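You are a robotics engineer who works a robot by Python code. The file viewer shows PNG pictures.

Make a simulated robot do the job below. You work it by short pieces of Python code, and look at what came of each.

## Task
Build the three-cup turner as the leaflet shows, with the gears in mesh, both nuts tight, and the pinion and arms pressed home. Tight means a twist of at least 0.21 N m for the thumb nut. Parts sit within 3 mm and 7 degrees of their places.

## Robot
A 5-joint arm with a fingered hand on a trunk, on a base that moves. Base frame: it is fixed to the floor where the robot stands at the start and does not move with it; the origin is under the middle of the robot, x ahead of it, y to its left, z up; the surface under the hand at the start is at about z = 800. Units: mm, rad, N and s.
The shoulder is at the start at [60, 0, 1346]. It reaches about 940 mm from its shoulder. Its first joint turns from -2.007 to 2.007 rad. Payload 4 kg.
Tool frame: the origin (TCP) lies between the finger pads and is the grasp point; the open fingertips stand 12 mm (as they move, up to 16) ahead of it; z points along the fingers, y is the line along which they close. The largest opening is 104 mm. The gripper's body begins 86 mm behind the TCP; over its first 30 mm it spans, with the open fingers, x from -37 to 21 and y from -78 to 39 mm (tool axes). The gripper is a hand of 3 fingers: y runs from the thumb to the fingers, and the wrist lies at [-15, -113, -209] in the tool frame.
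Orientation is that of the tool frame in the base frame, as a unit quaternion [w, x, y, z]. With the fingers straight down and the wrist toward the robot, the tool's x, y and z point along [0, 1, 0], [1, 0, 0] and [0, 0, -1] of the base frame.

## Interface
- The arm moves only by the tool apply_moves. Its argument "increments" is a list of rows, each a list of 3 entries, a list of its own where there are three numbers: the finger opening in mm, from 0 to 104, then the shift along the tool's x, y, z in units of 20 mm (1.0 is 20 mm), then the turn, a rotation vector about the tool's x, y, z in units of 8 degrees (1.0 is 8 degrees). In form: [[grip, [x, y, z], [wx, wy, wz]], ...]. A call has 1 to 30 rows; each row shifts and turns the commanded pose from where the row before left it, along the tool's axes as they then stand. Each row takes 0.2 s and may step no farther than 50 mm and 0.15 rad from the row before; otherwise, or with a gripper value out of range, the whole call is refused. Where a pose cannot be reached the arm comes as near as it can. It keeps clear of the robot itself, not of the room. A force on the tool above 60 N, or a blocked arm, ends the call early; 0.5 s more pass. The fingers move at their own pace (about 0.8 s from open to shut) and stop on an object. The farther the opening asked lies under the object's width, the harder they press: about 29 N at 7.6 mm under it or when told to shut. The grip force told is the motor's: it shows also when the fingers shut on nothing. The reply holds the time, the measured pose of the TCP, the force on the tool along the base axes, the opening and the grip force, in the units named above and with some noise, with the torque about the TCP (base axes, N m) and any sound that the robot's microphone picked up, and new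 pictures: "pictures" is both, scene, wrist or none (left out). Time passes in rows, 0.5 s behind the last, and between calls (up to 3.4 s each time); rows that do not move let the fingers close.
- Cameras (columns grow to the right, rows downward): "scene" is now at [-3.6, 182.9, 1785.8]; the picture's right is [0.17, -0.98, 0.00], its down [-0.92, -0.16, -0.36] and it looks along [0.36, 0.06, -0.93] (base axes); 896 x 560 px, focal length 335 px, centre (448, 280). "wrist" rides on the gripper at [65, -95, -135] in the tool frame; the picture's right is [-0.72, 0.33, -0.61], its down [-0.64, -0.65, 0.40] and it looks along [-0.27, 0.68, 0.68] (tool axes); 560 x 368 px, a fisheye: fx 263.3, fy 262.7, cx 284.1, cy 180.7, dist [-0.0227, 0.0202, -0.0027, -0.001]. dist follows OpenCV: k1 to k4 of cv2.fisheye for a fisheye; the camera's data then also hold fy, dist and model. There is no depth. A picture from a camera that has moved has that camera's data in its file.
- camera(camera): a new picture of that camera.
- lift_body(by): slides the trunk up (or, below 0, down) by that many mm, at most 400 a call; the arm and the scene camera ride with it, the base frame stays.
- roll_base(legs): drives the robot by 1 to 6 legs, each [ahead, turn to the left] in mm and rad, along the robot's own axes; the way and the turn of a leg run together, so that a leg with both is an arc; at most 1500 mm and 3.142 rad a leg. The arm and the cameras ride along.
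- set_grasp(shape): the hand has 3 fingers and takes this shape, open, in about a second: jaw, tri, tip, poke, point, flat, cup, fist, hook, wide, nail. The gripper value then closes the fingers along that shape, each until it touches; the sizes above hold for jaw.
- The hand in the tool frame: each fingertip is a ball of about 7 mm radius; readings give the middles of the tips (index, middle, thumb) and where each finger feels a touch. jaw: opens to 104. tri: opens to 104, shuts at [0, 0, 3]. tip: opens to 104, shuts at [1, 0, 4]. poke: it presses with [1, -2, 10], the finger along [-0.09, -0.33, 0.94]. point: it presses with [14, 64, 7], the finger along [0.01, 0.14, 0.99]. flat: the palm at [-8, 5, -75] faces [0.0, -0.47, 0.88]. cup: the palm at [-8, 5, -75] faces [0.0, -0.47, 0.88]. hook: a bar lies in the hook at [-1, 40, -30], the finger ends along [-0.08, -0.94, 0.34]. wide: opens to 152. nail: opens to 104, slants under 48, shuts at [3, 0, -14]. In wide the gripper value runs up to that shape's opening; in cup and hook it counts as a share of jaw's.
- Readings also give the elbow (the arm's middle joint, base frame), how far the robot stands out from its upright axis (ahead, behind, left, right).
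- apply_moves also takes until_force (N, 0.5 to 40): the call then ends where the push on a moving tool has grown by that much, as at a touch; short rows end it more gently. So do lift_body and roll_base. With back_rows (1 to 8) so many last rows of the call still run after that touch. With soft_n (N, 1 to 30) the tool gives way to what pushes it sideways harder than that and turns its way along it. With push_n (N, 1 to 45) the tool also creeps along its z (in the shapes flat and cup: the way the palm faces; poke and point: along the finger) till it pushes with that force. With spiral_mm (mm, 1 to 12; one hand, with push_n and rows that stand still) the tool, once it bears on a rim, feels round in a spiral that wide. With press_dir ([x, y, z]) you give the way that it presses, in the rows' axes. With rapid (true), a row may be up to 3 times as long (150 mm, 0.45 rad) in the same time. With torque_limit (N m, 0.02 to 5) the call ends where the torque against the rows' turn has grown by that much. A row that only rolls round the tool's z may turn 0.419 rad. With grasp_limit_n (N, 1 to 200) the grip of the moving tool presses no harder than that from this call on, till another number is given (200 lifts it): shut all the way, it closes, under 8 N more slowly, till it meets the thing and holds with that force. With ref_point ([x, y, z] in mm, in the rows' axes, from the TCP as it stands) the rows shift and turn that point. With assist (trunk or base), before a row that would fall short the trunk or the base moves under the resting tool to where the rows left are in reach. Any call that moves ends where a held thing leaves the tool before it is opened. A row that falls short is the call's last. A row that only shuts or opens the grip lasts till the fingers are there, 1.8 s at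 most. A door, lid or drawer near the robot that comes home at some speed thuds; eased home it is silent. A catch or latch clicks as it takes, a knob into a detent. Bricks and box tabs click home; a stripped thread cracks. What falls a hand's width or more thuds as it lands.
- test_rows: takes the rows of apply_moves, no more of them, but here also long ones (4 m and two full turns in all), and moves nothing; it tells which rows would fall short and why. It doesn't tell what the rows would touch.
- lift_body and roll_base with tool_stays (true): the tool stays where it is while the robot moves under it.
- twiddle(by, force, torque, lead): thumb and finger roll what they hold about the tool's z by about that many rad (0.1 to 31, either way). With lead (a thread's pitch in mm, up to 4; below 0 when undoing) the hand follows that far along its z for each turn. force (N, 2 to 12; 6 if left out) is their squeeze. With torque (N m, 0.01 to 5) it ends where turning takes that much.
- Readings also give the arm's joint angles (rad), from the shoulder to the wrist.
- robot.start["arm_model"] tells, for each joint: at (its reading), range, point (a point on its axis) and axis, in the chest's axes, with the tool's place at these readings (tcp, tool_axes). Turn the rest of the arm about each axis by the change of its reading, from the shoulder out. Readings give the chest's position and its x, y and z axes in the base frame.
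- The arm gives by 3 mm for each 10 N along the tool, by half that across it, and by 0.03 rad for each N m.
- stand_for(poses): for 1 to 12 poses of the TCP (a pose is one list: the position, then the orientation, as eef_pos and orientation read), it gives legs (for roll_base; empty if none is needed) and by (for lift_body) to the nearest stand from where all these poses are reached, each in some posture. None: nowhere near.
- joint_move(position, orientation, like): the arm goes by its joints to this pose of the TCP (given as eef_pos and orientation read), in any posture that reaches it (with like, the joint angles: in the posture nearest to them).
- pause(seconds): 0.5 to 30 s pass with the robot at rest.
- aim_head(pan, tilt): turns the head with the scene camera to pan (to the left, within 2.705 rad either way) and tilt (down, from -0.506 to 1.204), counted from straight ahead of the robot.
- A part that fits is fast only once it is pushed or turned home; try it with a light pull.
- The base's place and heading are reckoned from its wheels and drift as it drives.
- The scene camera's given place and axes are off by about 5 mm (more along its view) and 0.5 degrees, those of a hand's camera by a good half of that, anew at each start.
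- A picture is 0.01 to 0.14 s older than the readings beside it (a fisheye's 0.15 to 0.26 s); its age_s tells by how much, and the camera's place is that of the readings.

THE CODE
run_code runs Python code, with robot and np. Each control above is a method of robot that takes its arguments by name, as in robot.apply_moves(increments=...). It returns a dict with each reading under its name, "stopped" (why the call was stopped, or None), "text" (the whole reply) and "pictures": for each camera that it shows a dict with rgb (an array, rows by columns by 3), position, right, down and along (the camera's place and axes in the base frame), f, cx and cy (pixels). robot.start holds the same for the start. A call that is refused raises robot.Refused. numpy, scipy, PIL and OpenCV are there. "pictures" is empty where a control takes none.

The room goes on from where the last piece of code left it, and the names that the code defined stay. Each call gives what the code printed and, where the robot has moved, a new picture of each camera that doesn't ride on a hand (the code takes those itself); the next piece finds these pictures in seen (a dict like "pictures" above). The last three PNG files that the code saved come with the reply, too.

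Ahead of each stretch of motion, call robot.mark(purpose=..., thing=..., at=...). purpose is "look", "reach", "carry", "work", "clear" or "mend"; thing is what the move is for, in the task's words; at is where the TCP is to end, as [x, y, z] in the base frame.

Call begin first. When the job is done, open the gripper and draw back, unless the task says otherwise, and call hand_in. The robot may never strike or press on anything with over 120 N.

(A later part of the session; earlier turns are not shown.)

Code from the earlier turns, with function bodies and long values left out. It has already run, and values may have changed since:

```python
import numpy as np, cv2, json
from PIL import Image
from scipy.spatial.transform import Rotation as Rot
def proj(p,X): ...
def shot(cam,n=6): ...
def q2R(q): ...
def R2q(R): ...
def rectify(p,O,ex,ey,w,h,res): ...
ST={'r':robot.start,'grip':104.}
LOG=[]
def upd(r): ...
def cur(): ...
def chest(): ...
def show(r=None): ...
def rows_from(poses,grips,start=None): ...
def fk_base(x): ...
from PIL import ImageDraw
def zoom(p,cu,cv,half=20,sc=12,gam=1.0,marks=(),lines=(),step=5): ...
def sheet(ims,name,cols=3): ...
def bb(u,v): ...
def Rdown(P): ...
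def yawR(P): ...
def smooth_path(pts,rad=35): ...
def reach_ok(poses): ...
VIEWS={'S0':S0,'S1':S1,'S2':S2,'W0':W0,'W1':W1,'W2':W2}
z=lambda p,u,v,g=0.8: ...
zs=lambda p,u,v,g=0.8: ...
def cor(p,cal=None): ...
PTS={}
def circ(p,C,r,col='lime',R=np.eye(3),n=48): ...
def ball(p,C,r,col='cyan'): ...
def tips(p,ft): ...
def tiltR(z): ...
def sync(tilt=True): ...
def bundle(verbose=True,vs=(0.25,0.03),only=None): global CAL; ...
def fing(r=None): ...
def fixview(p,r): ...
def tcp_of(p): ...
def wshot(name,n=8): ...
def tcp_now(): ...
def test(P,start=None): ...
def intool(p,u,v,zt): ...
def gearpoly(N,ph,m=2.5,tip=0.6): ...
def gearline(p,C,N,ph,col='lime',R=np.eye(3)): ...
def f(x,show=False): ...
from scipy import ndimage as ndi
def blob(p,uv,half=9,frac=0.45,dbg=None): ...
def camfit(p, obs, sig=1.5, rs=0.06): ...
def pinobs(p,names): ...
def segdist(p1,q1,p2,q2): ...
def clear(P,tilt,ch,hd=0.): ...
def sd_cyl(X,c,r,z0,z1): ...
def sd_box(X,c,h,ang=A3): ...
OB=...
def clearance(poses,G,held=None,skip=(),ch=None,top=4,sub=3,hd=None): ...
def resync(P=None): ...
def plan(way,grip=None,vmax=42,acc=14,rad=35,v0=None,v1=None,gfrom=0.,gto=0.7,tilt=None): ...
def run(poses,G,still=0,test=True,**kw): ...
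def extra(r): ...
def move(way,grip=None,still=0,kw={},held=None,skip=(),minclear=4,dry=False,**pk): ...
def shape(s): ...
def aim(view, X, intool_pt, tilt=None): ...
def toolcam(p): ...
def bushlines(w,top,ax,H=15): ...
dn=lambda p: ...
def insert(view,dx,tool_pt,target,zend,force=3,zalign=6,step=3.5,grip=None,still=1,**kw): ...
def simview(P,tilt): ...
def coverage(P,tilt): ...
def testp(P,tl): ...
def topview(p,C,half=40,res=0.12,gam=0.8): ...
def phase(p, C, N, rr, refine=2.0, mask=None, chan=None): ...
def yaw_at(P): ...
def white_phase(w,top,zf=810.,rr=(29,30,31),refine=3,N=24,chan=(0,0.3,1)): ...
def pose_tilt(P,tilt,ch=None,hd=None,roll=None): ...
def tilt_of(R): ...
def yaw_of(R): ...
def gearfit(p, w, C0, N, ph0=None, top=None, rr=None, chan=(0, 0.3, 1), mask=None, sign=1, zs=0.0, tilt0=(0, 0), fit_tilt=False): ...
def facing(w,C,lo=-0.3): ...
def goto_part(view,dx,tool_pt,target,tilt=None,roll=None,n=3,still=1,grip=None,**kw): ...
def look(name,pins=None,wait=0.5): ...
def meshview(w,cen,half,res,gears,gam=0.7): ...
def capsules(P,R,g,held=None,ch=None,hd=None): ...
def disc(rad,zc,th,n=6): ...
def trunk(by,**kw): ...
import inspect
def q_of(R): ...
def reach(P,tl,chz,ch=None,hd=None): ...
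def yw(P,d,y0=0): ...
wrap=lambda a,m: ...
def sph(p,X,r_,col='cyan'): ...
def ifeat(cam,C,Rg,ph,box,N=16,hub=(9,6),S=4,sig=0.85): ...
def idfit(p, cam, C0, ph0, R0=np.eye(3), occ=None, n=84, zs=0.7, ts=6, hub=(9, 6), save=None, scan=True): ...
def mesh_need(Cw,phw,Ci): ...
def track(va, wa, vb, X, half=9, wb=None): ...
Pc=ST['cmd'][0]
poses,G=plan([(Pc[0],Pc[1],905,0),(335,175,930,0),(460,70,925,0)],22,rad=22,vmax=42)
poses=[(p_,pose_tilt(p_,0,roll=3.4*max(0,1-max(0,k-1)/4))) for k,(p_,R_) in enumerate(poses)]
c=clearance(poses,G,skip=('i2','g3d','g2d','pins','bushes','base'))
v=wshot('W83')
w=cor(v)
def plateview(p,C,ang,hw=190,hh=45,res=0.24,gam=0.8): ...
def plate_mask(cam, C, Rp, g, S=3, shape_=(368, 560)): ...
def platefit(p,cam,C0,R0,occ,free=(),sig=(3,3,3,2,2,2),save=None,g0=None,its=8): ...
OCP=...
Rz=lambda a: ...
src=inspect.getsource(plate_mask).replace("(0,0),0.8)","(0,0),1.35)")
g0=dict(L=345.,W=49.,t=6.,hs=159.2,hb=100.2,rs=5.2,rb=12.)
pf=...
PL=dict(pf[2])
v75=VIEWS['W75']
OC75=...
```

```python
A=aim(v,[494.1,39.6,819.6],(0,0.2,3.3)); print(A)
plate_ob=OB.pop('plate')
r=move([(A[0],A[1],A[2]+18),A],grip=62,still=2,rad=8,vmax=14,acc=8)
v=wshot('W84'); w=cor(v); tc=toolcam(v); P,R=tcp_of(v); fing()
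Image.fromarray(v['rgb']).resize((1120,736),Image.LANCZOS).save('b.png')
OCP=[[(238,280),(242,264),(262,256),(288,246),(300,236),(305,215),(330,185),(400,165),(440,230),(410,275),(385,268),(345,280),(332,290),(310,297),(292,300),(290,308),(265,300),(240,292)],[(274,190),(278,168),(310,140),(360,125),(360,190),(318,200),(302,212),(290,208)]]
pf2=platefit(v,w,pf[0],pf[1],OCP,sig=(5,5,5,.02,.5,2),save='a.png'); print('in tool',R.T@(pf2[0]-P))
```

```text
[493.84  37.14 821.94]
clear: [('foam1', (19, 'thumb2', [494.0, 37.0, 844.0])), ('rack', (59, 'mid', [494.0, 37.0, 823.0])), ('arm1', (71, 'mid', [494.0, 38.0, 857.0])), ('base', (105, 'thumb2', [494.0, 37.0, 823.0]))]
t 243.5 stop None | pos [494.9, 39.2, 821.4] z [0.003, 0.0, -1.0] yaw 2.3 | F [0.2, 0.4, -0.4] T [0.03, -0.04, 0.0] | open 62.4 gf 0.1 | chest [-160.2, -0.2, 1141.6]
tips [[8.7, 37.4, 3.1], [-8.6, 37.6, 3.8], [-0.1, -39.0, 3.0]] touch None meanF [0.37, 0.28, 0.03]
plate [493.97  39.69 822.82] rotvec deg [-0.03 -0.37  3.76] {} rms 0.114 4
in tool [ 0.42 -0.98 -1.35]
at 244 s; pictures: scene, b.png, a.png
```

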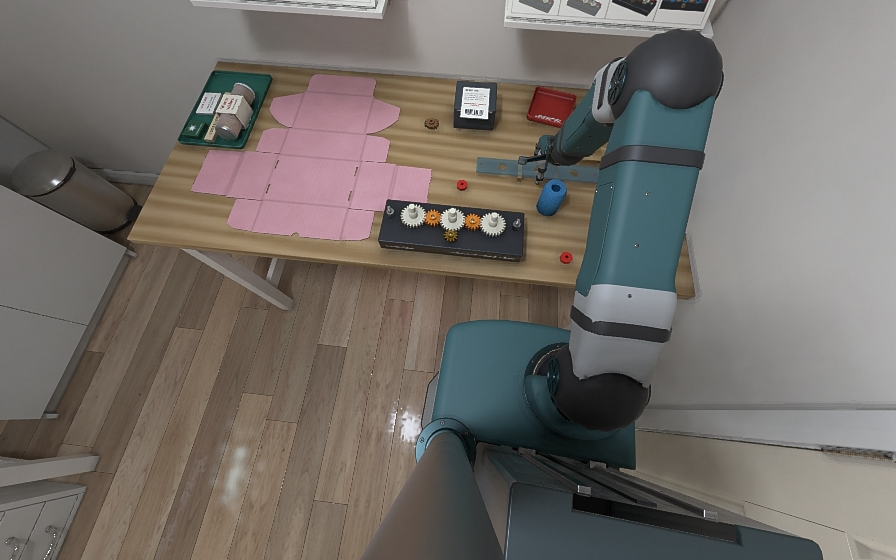

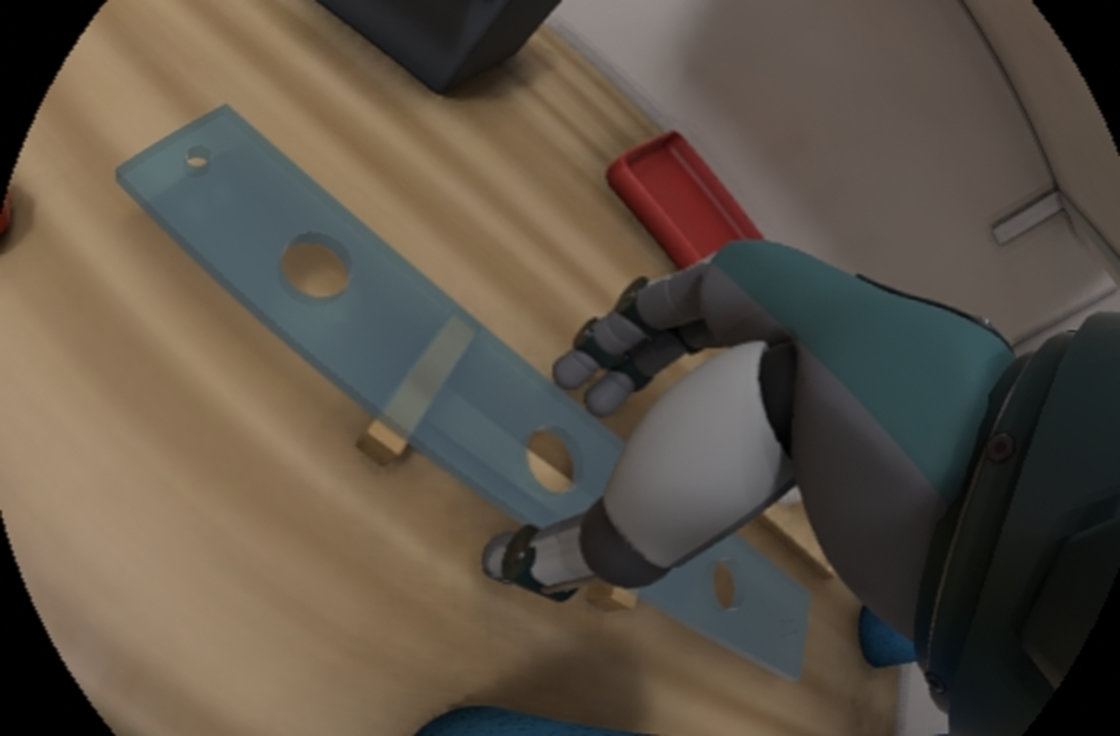

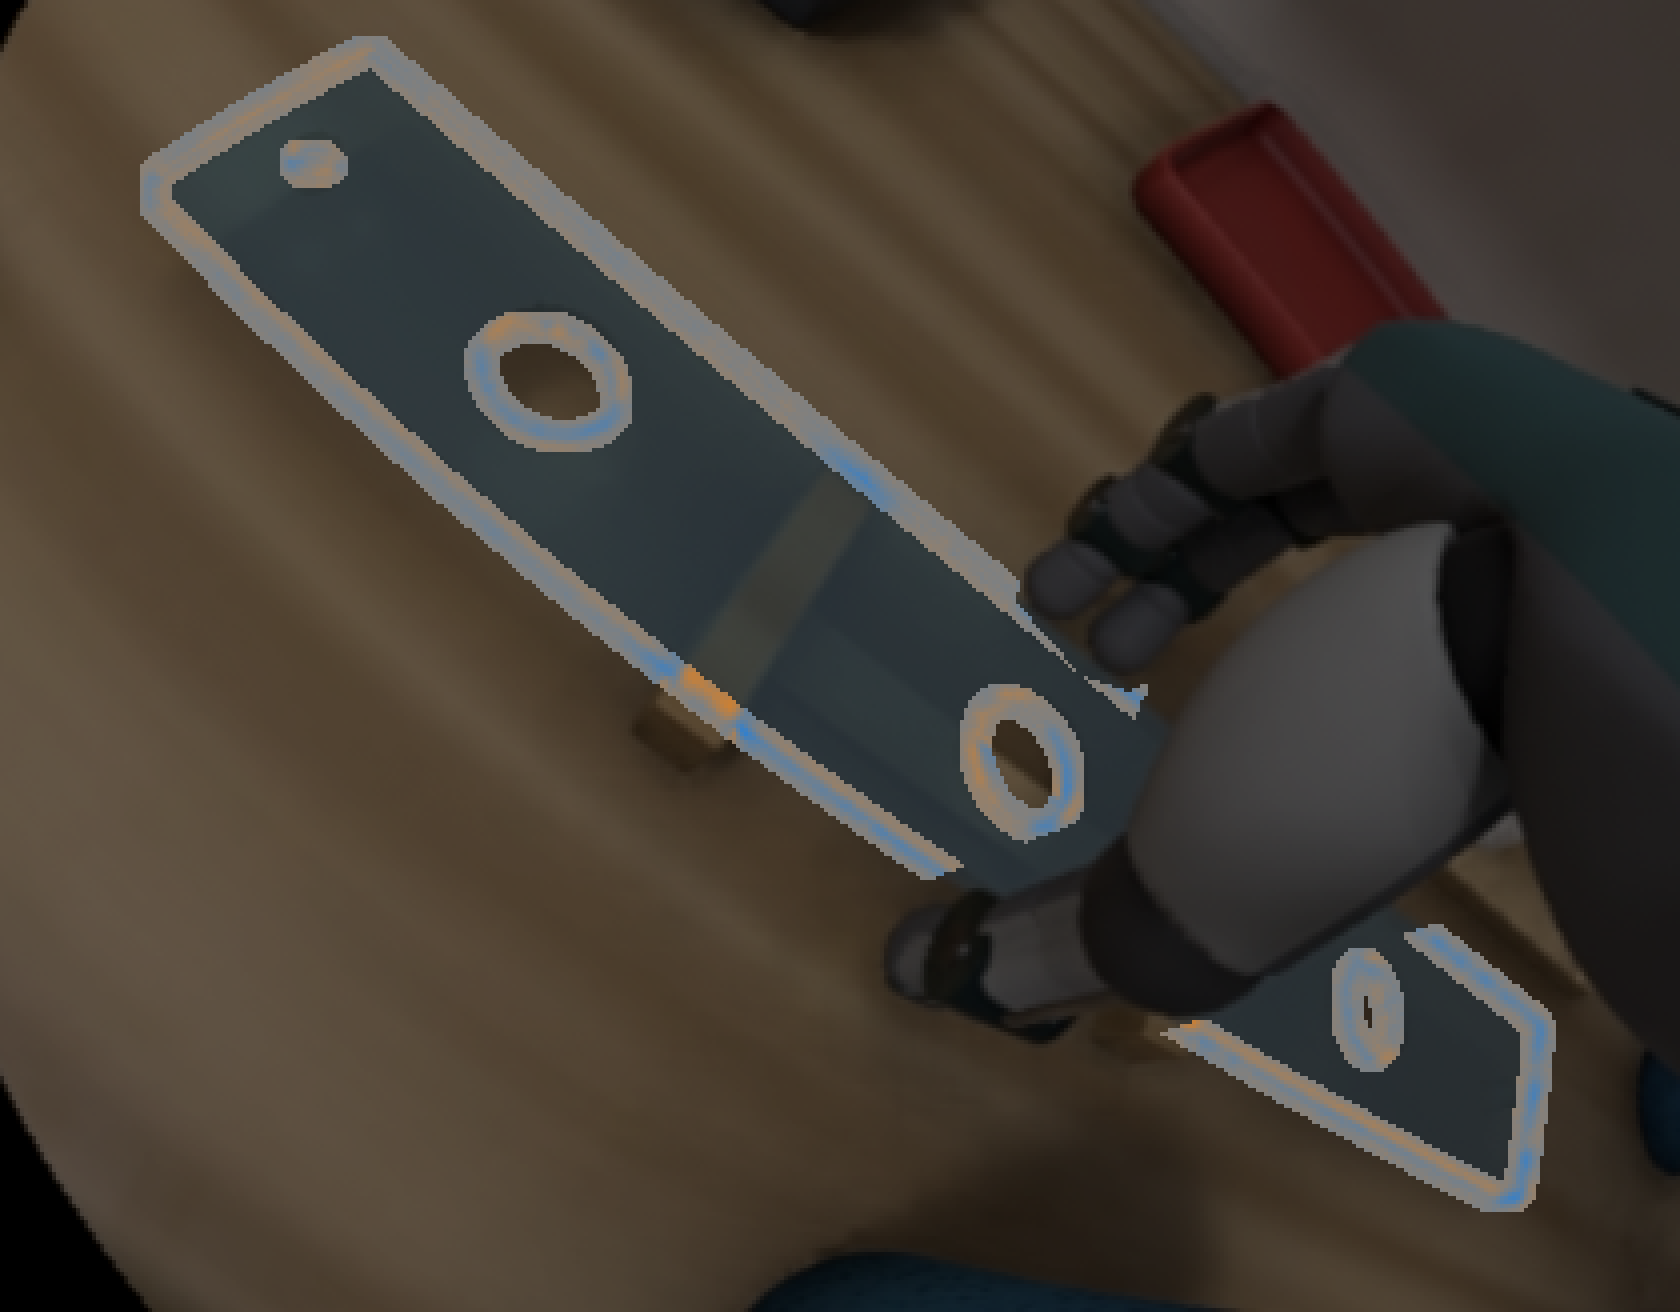

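```python
r=run([ST['cmd']],[0],still=3,grasp_limit_n=10); fing()
robot.mark(purpose='carry',thing='clear plate onto the spacers',at=[274,245,874])
Pc=ST['cmd'][0]
r=run([(Pc+[0,0,k],pose_tilt(Pc,0)) for k in(5,13,24,34)],[0]*4,still=3); fing()
v=wshot('W85'); w=cor(v); tc=toolcam(v); P,R=tcp_of(v)
Image.fromarray(v['rgb']).resize((1120,736),Image.LANCZOS).save('b.png')
OCP=[[(244,270),(247,254),(262,248),(288,242),(298,234),(305,215),(330,185),(400,165),(440,230),(410,275),(385,268),(345,280),(332,288),(310,295),(292,296),(288,300),(265,292),(246,282)],[(266,206),(268,185),(310,140),(360,125),(360,190),(318,205),(302,222),(285,220)]]
pf3=platefit(v,w,P+R@[0.4,-0.5,-1.3],pf2[1],OCP,sig=(5,5,5,3,3,3),save='a.png',its=12); print('in tool',R.T@(pf3[0]-P))
```

```text
t 245.3 stop None | pos [495.0, 39.3, 821.4] z [0.004, 0.001, -1.0] yaw 2.3 | F [0.4, -0.1, -0.1] T [0.0, -0.02, 0.0] | open 44.0 gf 10.2 | chest [-160.2, -0.2, 1141.6]
tips [[7.6, 27.7, 3.7], [-9.3, 28.8, 3.7], [0.3, -32.6, 3.0]] touch [[8.3, 23.3, 4.3], [-8.7, 24.1, 4.5], [0.3, -27.2, 3.1]] meanF [0.04, 0.04, 0.0]
t 246.8 stop None | pos [495.4, 37.6, 854.2] z [0.003, 0.0, -1.0] yaw 2.3 | F [-0.1, -0.6, -1.3] T [-0.03, 0.0, 0.0] | open 43.9 gf 9.9 | chest [-160.1, -0.2, 1141.6]
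tips [[7.6, 27.7, 3.7], [-8.6, 28.4, 4.0], [0.3, -32.6, 3.0]] touch [[7.8, 23.1, 3.9], [-9.3, 24.5, 4.1], [-0.6, -27.0, 2.7]] meanF [0.17, 0.04, -0.86]
plate [493.39  38.37 855.14] rotvec deg [-1.53 -0.53  3.17] {} rms 0.100 6
in tool [ 0.84 -1.85 -1.01]
at 247 s; pictures: scene, b.png, a.png
```

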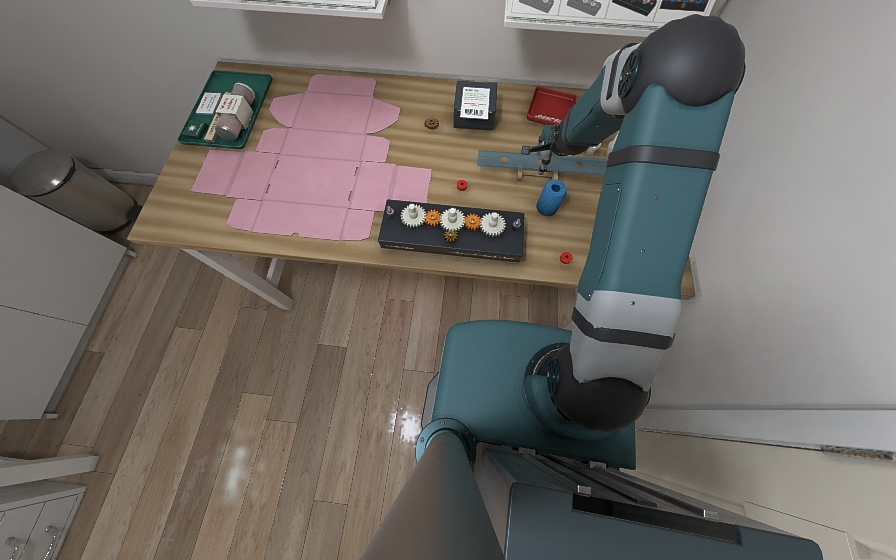

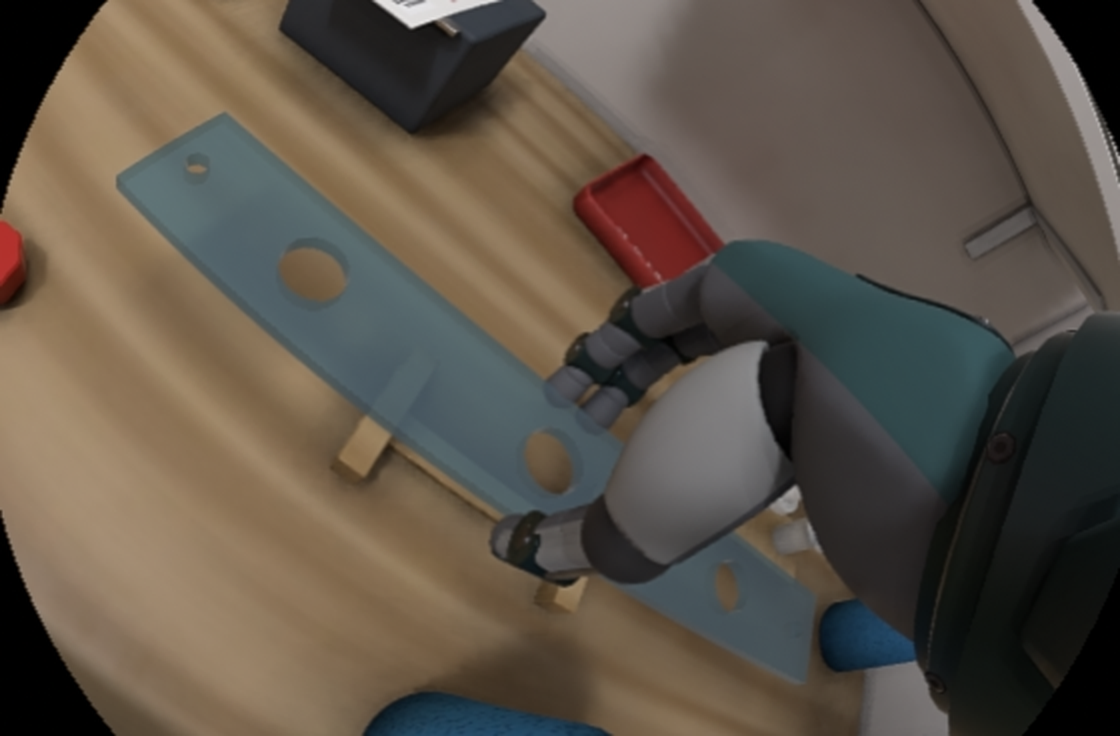

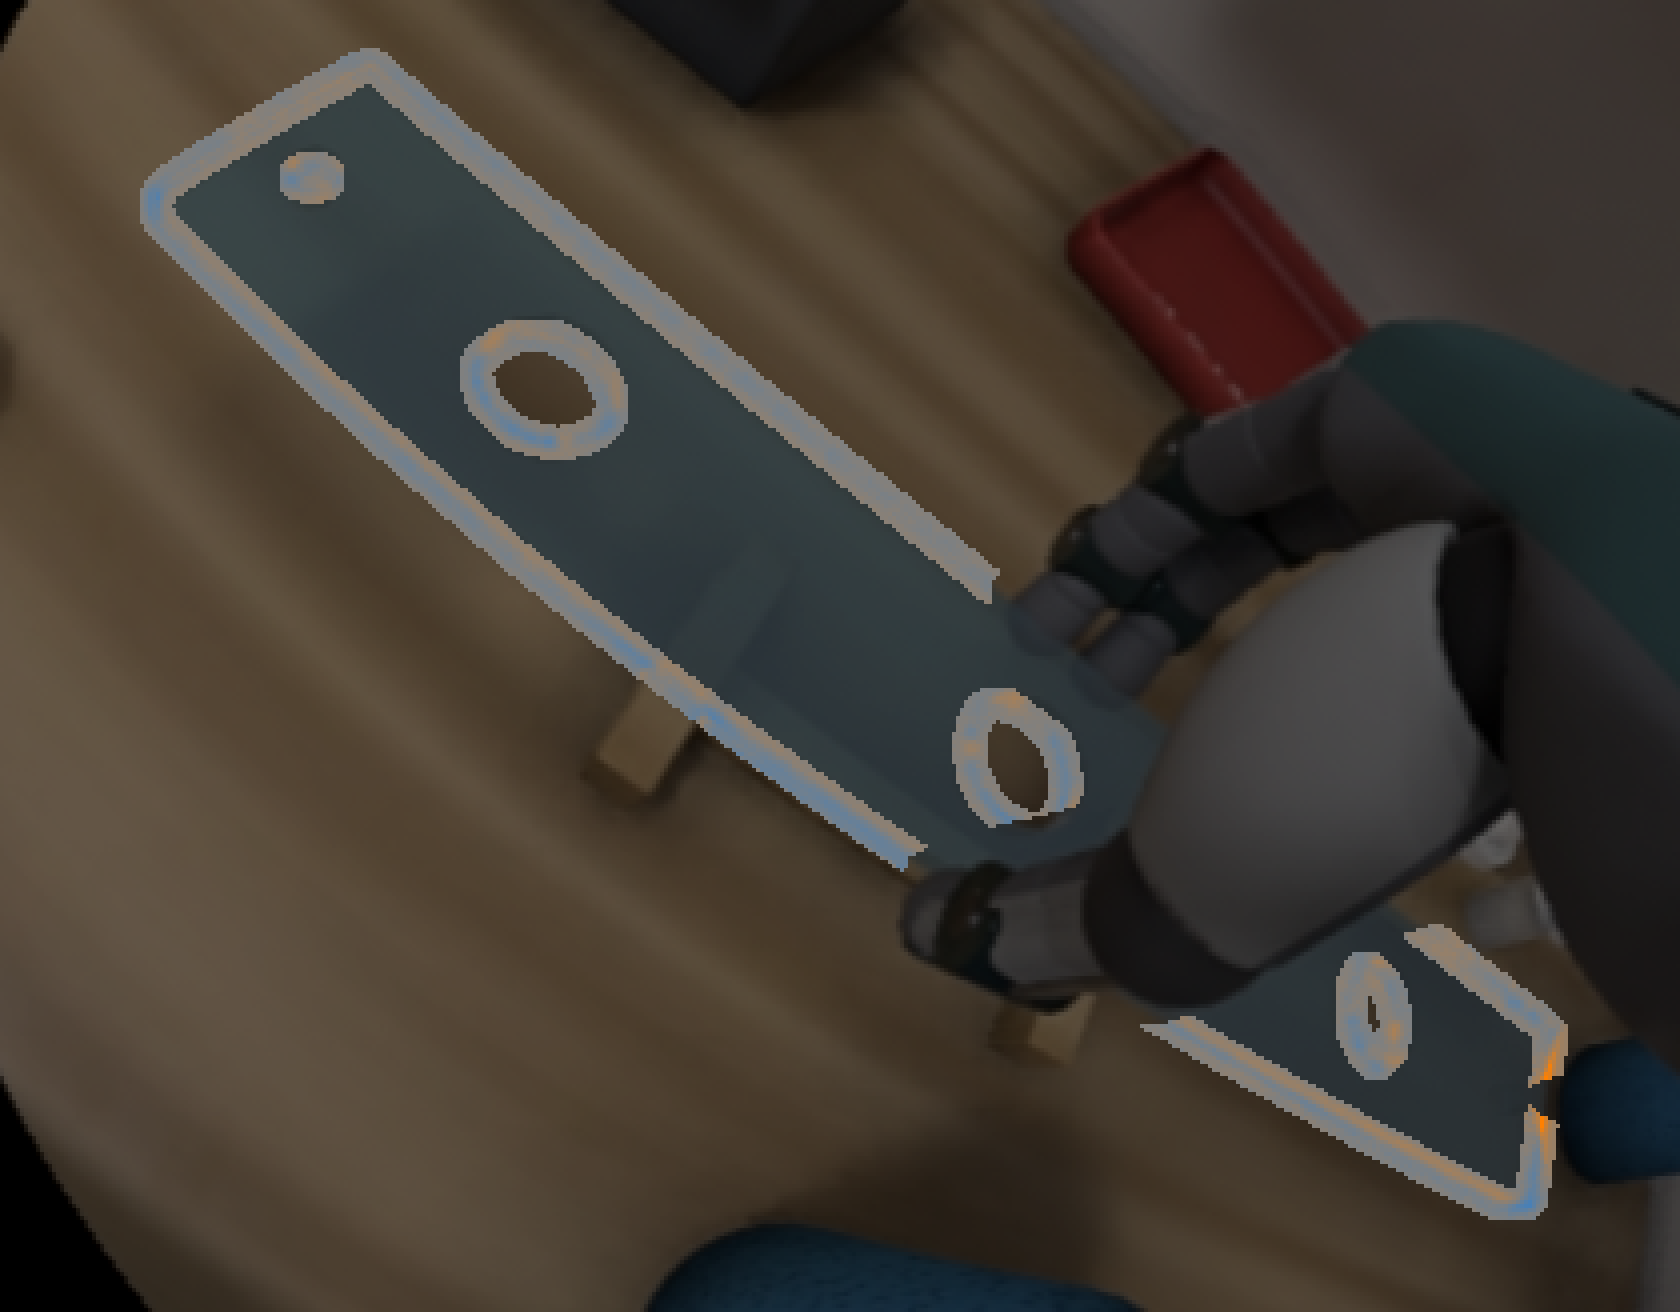

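```python
HP=[((165,y_,2),(-165,y_,2),6) for y_ in(-19,19)]
Pc=ST['cmd'][0]
r=move([(Pc[0]-4,Pc[1],915),(440,48,940)],held=HP,rad=25,vmax=28,acc=9); fing()
r=upd(robot.roll_base(legs=[[0,float(np.radians(80.7))]],tool_stays=True)); show(); print(r['text'])
```

```text
clear: [('foam1', (39, 'thumb2', [494.0, 37.0, 858.0])), ('arm1', (53, 'held', [494.0, 37.0, 858.0])), ('arm2', (54, 'held', [494.0, 37.0, 858.0])), ('nut1', (62, 'held', [494.0, 37.0, 858.0]))]
t 248.0 stop stopped in row 4: the held thing left the tool; the commanded pose is now the measured one | pos [493.6, 38.2, 887.6] z [0.003, 0.0, -1.0] yaw 2.3 | F [-0.1, -1.2, -0.3] T [0.04, 0.01, 0.02] | open 21.6 gf 0.0 | chest [-159.3, -0.7, 1140.9]
   >> stopped in row 4: the held thing left the tool; the commanded pose is now the measured one
tips [[9.6, 19.1, 3.8], [-9.0, 18.4, 4.9], [0.1, -19.0, 3.3]] touch None meanF None
t 250.3 stop None | pos [492.8, 38.2, 889.1] z [0.006, -0.008, -1.0] yaw 1.9 | F [0.2, -0.7, 0.0] T [0.05, -0.02, 0.04] | open 0.0 gf 10.2 | chest [-159.6, -0.4, 1140.6]
clock: 250.3
eef_pos: [492.8, 38.2, 889.1]
orientation: [0.005, 0.695, 0.719, -0.001]
contact_force: [0.2, -0.7, 0.0]
ft_torque: [0.05, -0.02, 0.04]
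opening: 0.0
gripper_force: 10.2
shape: tri
fingertips: [[9.3, 3.4, 3.8], [-9.2, 1.5, 3.0], [-0.6, -3.4, 2.0]]
joint angles: [0.14, 0.717, 0.0, 1.836, 0.0, -0.063, -0.014]
elbow: [149.3, 16.3, 1373.2]
trunk travel left (down, up): [-654.0, 336.0]
robot x, y, heading: [-157.8, -4.5, 0.162]
stands out: [693.0, 286.0, 326.0, 326.0]
chest position: [-159.6, -0.4, 1140.6]
chest axes: [[0.9868, 0.1618, 0.0], [-0.1618, 0.9868, 0.0], [0.0, 0.0, 1.0]]
head pan, tilt: [0.173, 1.201]
cut short: leg 1
at 250 s; pictures: scene
```

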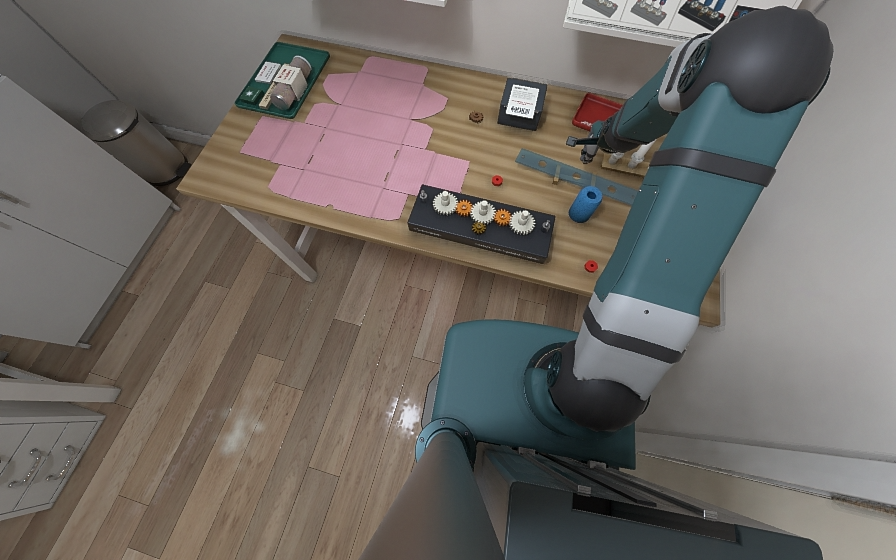

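```python
v=wshot('W86'); w=cor(v); S10=shot('scene',8); VIEWS['S10']=S10
Image.fromarray(v['rgb']).resize((1120,736),Image.LANCZOS).save('a.png')
sheet([plateview(w,(494,39.6,822.5),3.7,hw=200,hh=60,res=0.25),plateview(cor(S10),(494,39.6,822.5),3.7,hw=200,hh=60,res=0.25)],'b.png',1)
for l in LOG[-4:]: print({k:l[k] for k in l if k in('clock','eef_pos','opening','gripper_force','fingertips','touch','sound','stopped')})
```

```text
{'stopped': None, 'clock': 245.3, 'eef_pos': [495.0, 39.3, 821.4], 'opening': 44.0, 'gripper_force': 10.2, 'fingertips': [[7.6, 27.7, 3.7], [-9.3, 28.8, 3.7], [0.3, -32.6, 3.0]], 'touch': [[8.3, 23.3, 4.3], [-8.7, 24.1, 4.5], [0.3, -27.2, 3.1]]}
{'stopped': None, 'clock': 246.8, 'eef_pos': [495.4, 37.6, 854.2], 'opening': 43.9, 'gripper_force': 9.9, 'fingertips': [[7.6, 27.7, 3.7], [-8.6, 28.4, 4.0], [0.3, -32.6, 3.0]], 'touch': [[7.8, 23.1, 3.9], [-9.3, 24.5, 4.1], [-0.6, -27.0, 2.7]]}
{'stopped': 'stopped in row 4: the held thing left the tool; the commanded pose is now the measured one', 'clock': 248.0, 'eef_pos': [493.6, 38.2, 887.6], 'opening': 21.6, 'gripper_force': 0.0, 'fingertips': [[9.6, 19.1, 3.8], [-9.0, 18.4, 4.9], [0.1, -19.0, 3.3]]}
{'stopped': None, 'clock': 250.3, 'eef_pos': [492.8, 38.2, 889.1], 'opening': 0.0, 'gripper_force': 10.2, 'fingertips': [[9.3, 3.4, 3.8], [-9.2, 1.5, 3.0], [-0.6, -3.4, 2.0]]}
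at 250 s; pictures: a.png, b.png
```

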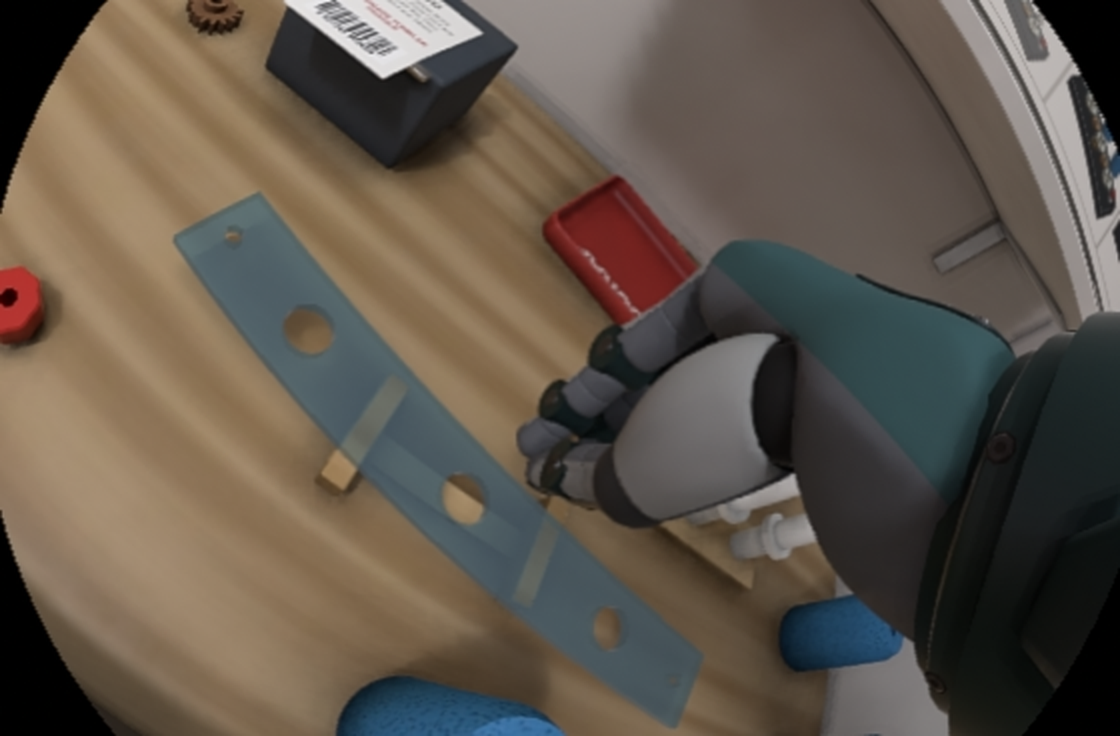

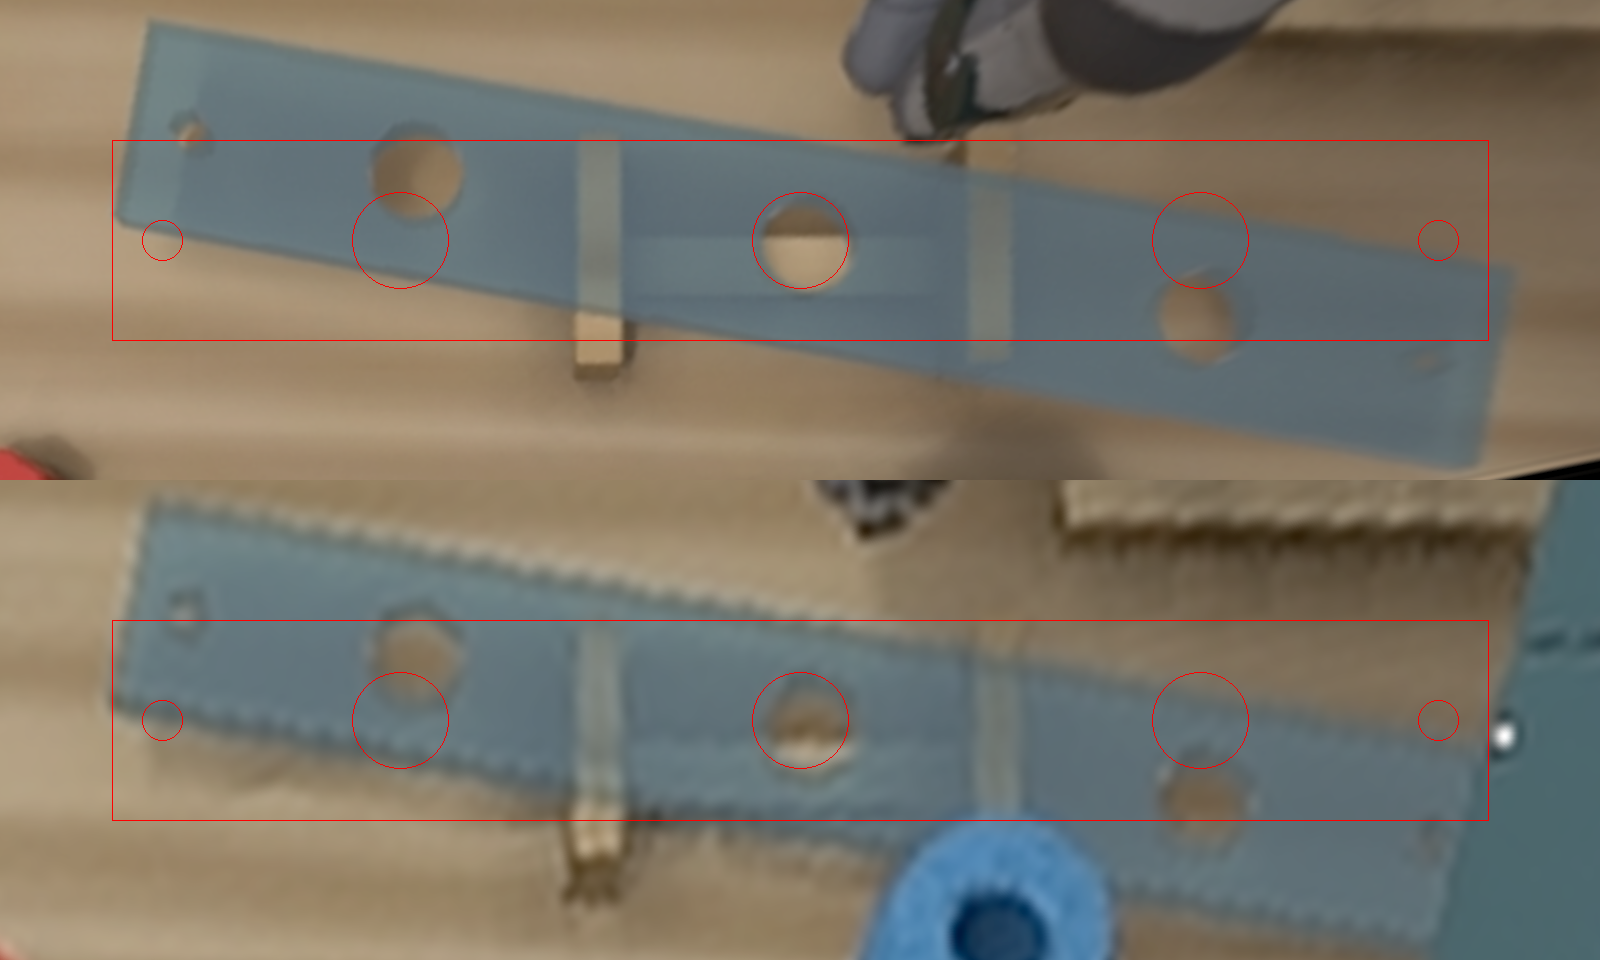

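```python
OCS=[[(254,230),(256,210),(272,195),(300,165),(360,125),(420,200),(400,250),(340,268),(300,264),(283,262),(262,250)],[(156,235),(165,222),(185,236),(173,250)]]
pf4=platefit(v,w,(493,37.5,823),Rz(-6.7),OCS,sig=(5,5,5,2,2,3),save='a.png',its=12)
pa=np.degrees(Rot.from_matrix(pf4[1]).as_rotvec())[2]
def after(legs,B=None,h=None):
    c,h0=chest(); B=np.array(c[:2] if B is None else B,float); h=h0 if h is None else h
    for L,t in legs:
        ch_=L if abs(t)<1e-6 else 2*L/t*np.sin(t/2); B=B+ch_*np.array([np.cos(h+t/2),np.sin(h+t/2)]); h+=t
    return B,h
def yaw_from(P,B,h):
    R=pose_tilt([P[0],P[1],850],0,[*B,0],h,0); return np.degrees(np.arctan2(R[1,1],R[0,1]))
from scipy.optimize import brentq
for H in(82,85,88):
    t=np.radians(H)-chest()[1]
    L=brentq(lambda L:yaw_from(pf4[0],*after([(L,t)]))-pa,0,200); B,h=after([(L,t)])
    L2=brentq(lambda L2:yaw_from(PTS['P2'],*after([(L2,0)],B,h))-3.0,0,300); B2,_=after([(L2,0)],B,h); S2=B2+60*np.array([np.cos(h),np.sin(h)])
    print(H,'arc',round(L,1),round(t,3),B.round(0),'then',round(L2,1),'S',S2.round(0),'r',np.hypot(*(S2-PTS['P2'][:2])).round(0))
```

```text
plate [493.46  37.29 823.62] rotvec deg [-0.31 -0.19 -6.86] {} rms 0.083 4
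82 arc 54.5 1.269 [-124.   36.] then 116.0 S [-100.  210.] r 375.0
85 arc 53.8 1.321 [-126.   36.] then 114.2 S [-110.  210.] r 386.0
88 arc 53.3 1.373 [-127.   37.] then 112.7 S [-121.  209.] r 397.0
at 250 s; pictures: a.png
```

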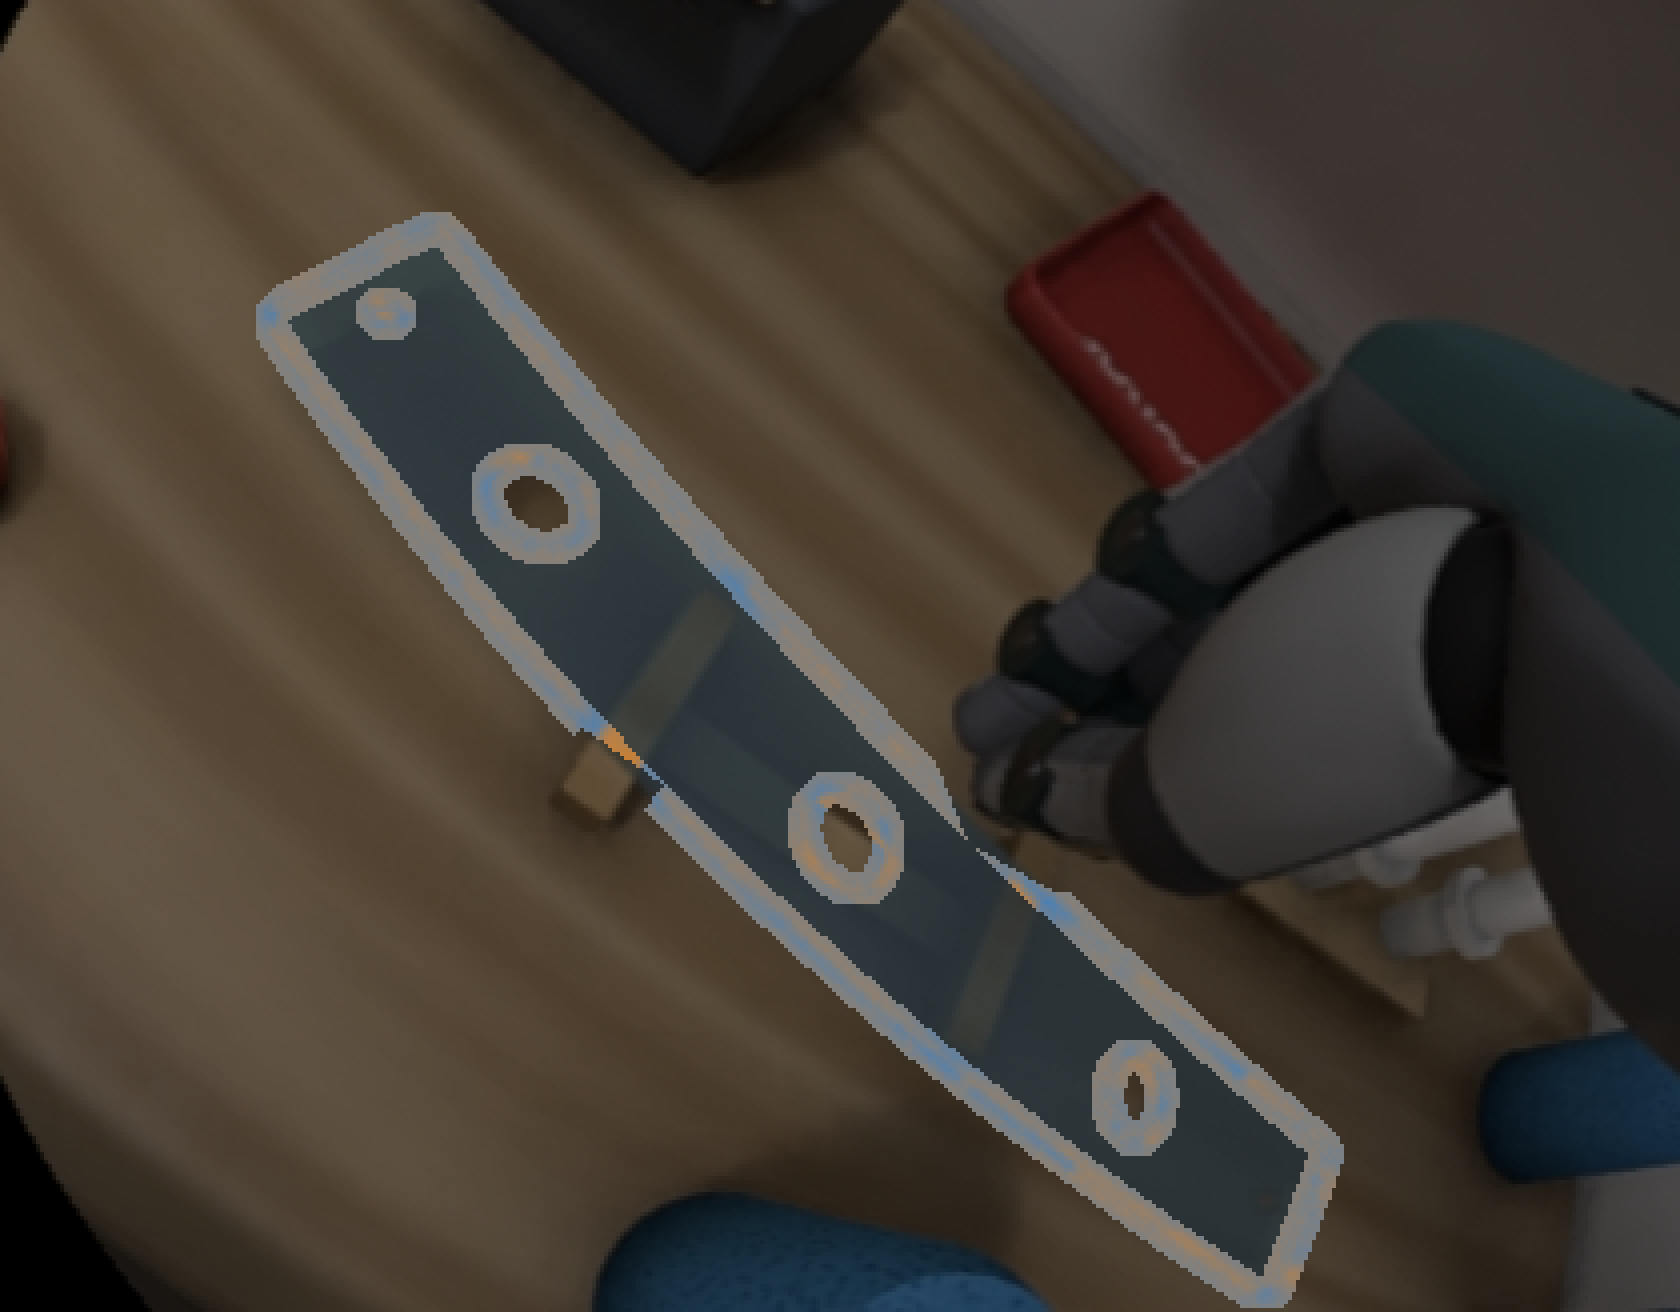

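```python
robot.mark(purpose='mend',thing='clear plate that slipped back onto its blocks',at=[493,37,821])
OB['plate']=('b',(493.5,37.3,811),(25,172,12),-0.18)
ST['roll']=-0.7; resync(); ST['roll']=0.; ST['tilt']=0.; ST['grip']=0.
r=move([(480,40,935)],grip=64,vmax=22,gto=1.0)
r=upd(robot.roll_base(legs=[[53.3,1.373]])); show(); print([l for l in r['text'].split('\n') if l.startswith(('robot x','cut','stands','joint angles'))]); extra(r)
resync()
c,h=chest(); S_=c[:2]+60*np.array([np.cos(h),np.sin(h)]); print(S_,np.degrees(h))
```

```text
clear: [('foam1', (45, 'thumb', [481.0, 40.0, 931.0])), ('plate', (57, 'idx', [492.0, 38.0, 892.0])), ('arm1', (79, 'mid', [489.0, 39.0, 902.0])), ('rack', (106, 'mid', [492.0, 38.0, 892.0]))]
t 251.6 stop None | pos [479.0, 38.5, 934.0] z [0.004, 0.001, -1.0] yaw 1.5 | F [0.4, 0.2, -0.2] T [-0.01, -0.03, 0.04] | open 57.0 gf 0.1 | chest [-159.6, -0.4, 1140.6]
t 255.4 stop None | pos [-52.5, 673.6, 934.6] z [0.002, 0.004, -1.0] yaw 81.3 | F [0.5, 0.9, -0.1] T [-0.04, -0.04, 0.01] | open 62.3 gf 0.1 | chest [-128.7, 36.2, 1141.8]
['joint angles: [0.138, 0.593, 0.0, 1.89, 0.0, 0.01, -0.002]', 'robot x, y, heading: [-127.4, 34.2, 1.56]', 'stands out: [706.0, 286.0, 326.0, 326.0]']
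[-127.66   96.19] 89.0029546612212
at 255 s; pictures: scene
```

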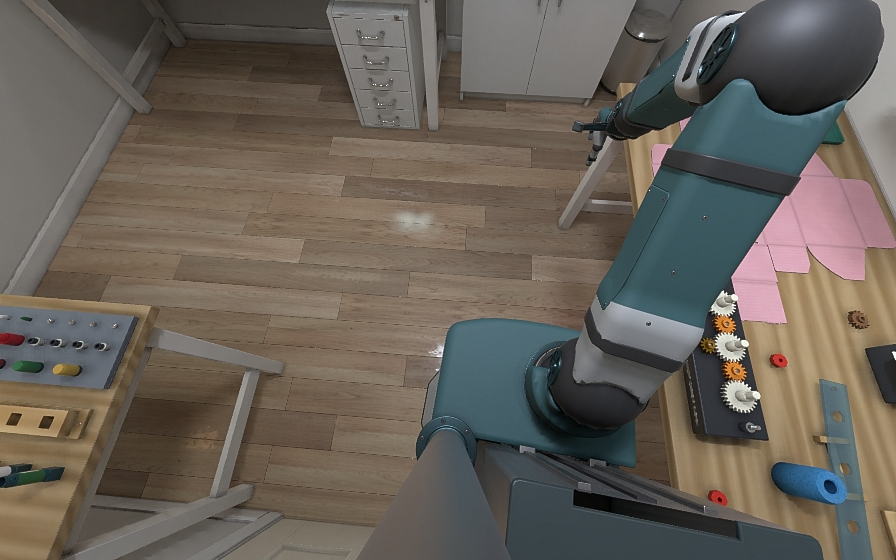

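```python
S11=shot('scene',8); VIEWS['S11']=S11; ws=cor(S11)
pts={'P1s':(268.6,345.1,899.3),'P2s':(274,244.9,899.3),'P3s':(279.2,144.6,899.3),'I1':(271.2,295,865),'I2':(276.55,194.85,865),'M':(229.5,242.6,865),'nut1':(415,243,812),'nut2':(240.3,-55,812),'plc':(493.5,37.3,820),'brown':(629,372,816),'SR':(282.4,85.4,867)}
sheet([zoom(S11,*proj(ws,X),16,12,0.8,marks=[proj(ws,X)]) for X in pts.values()],'a.png',4)
```

```text
at 255 s; pictures: a.png
```

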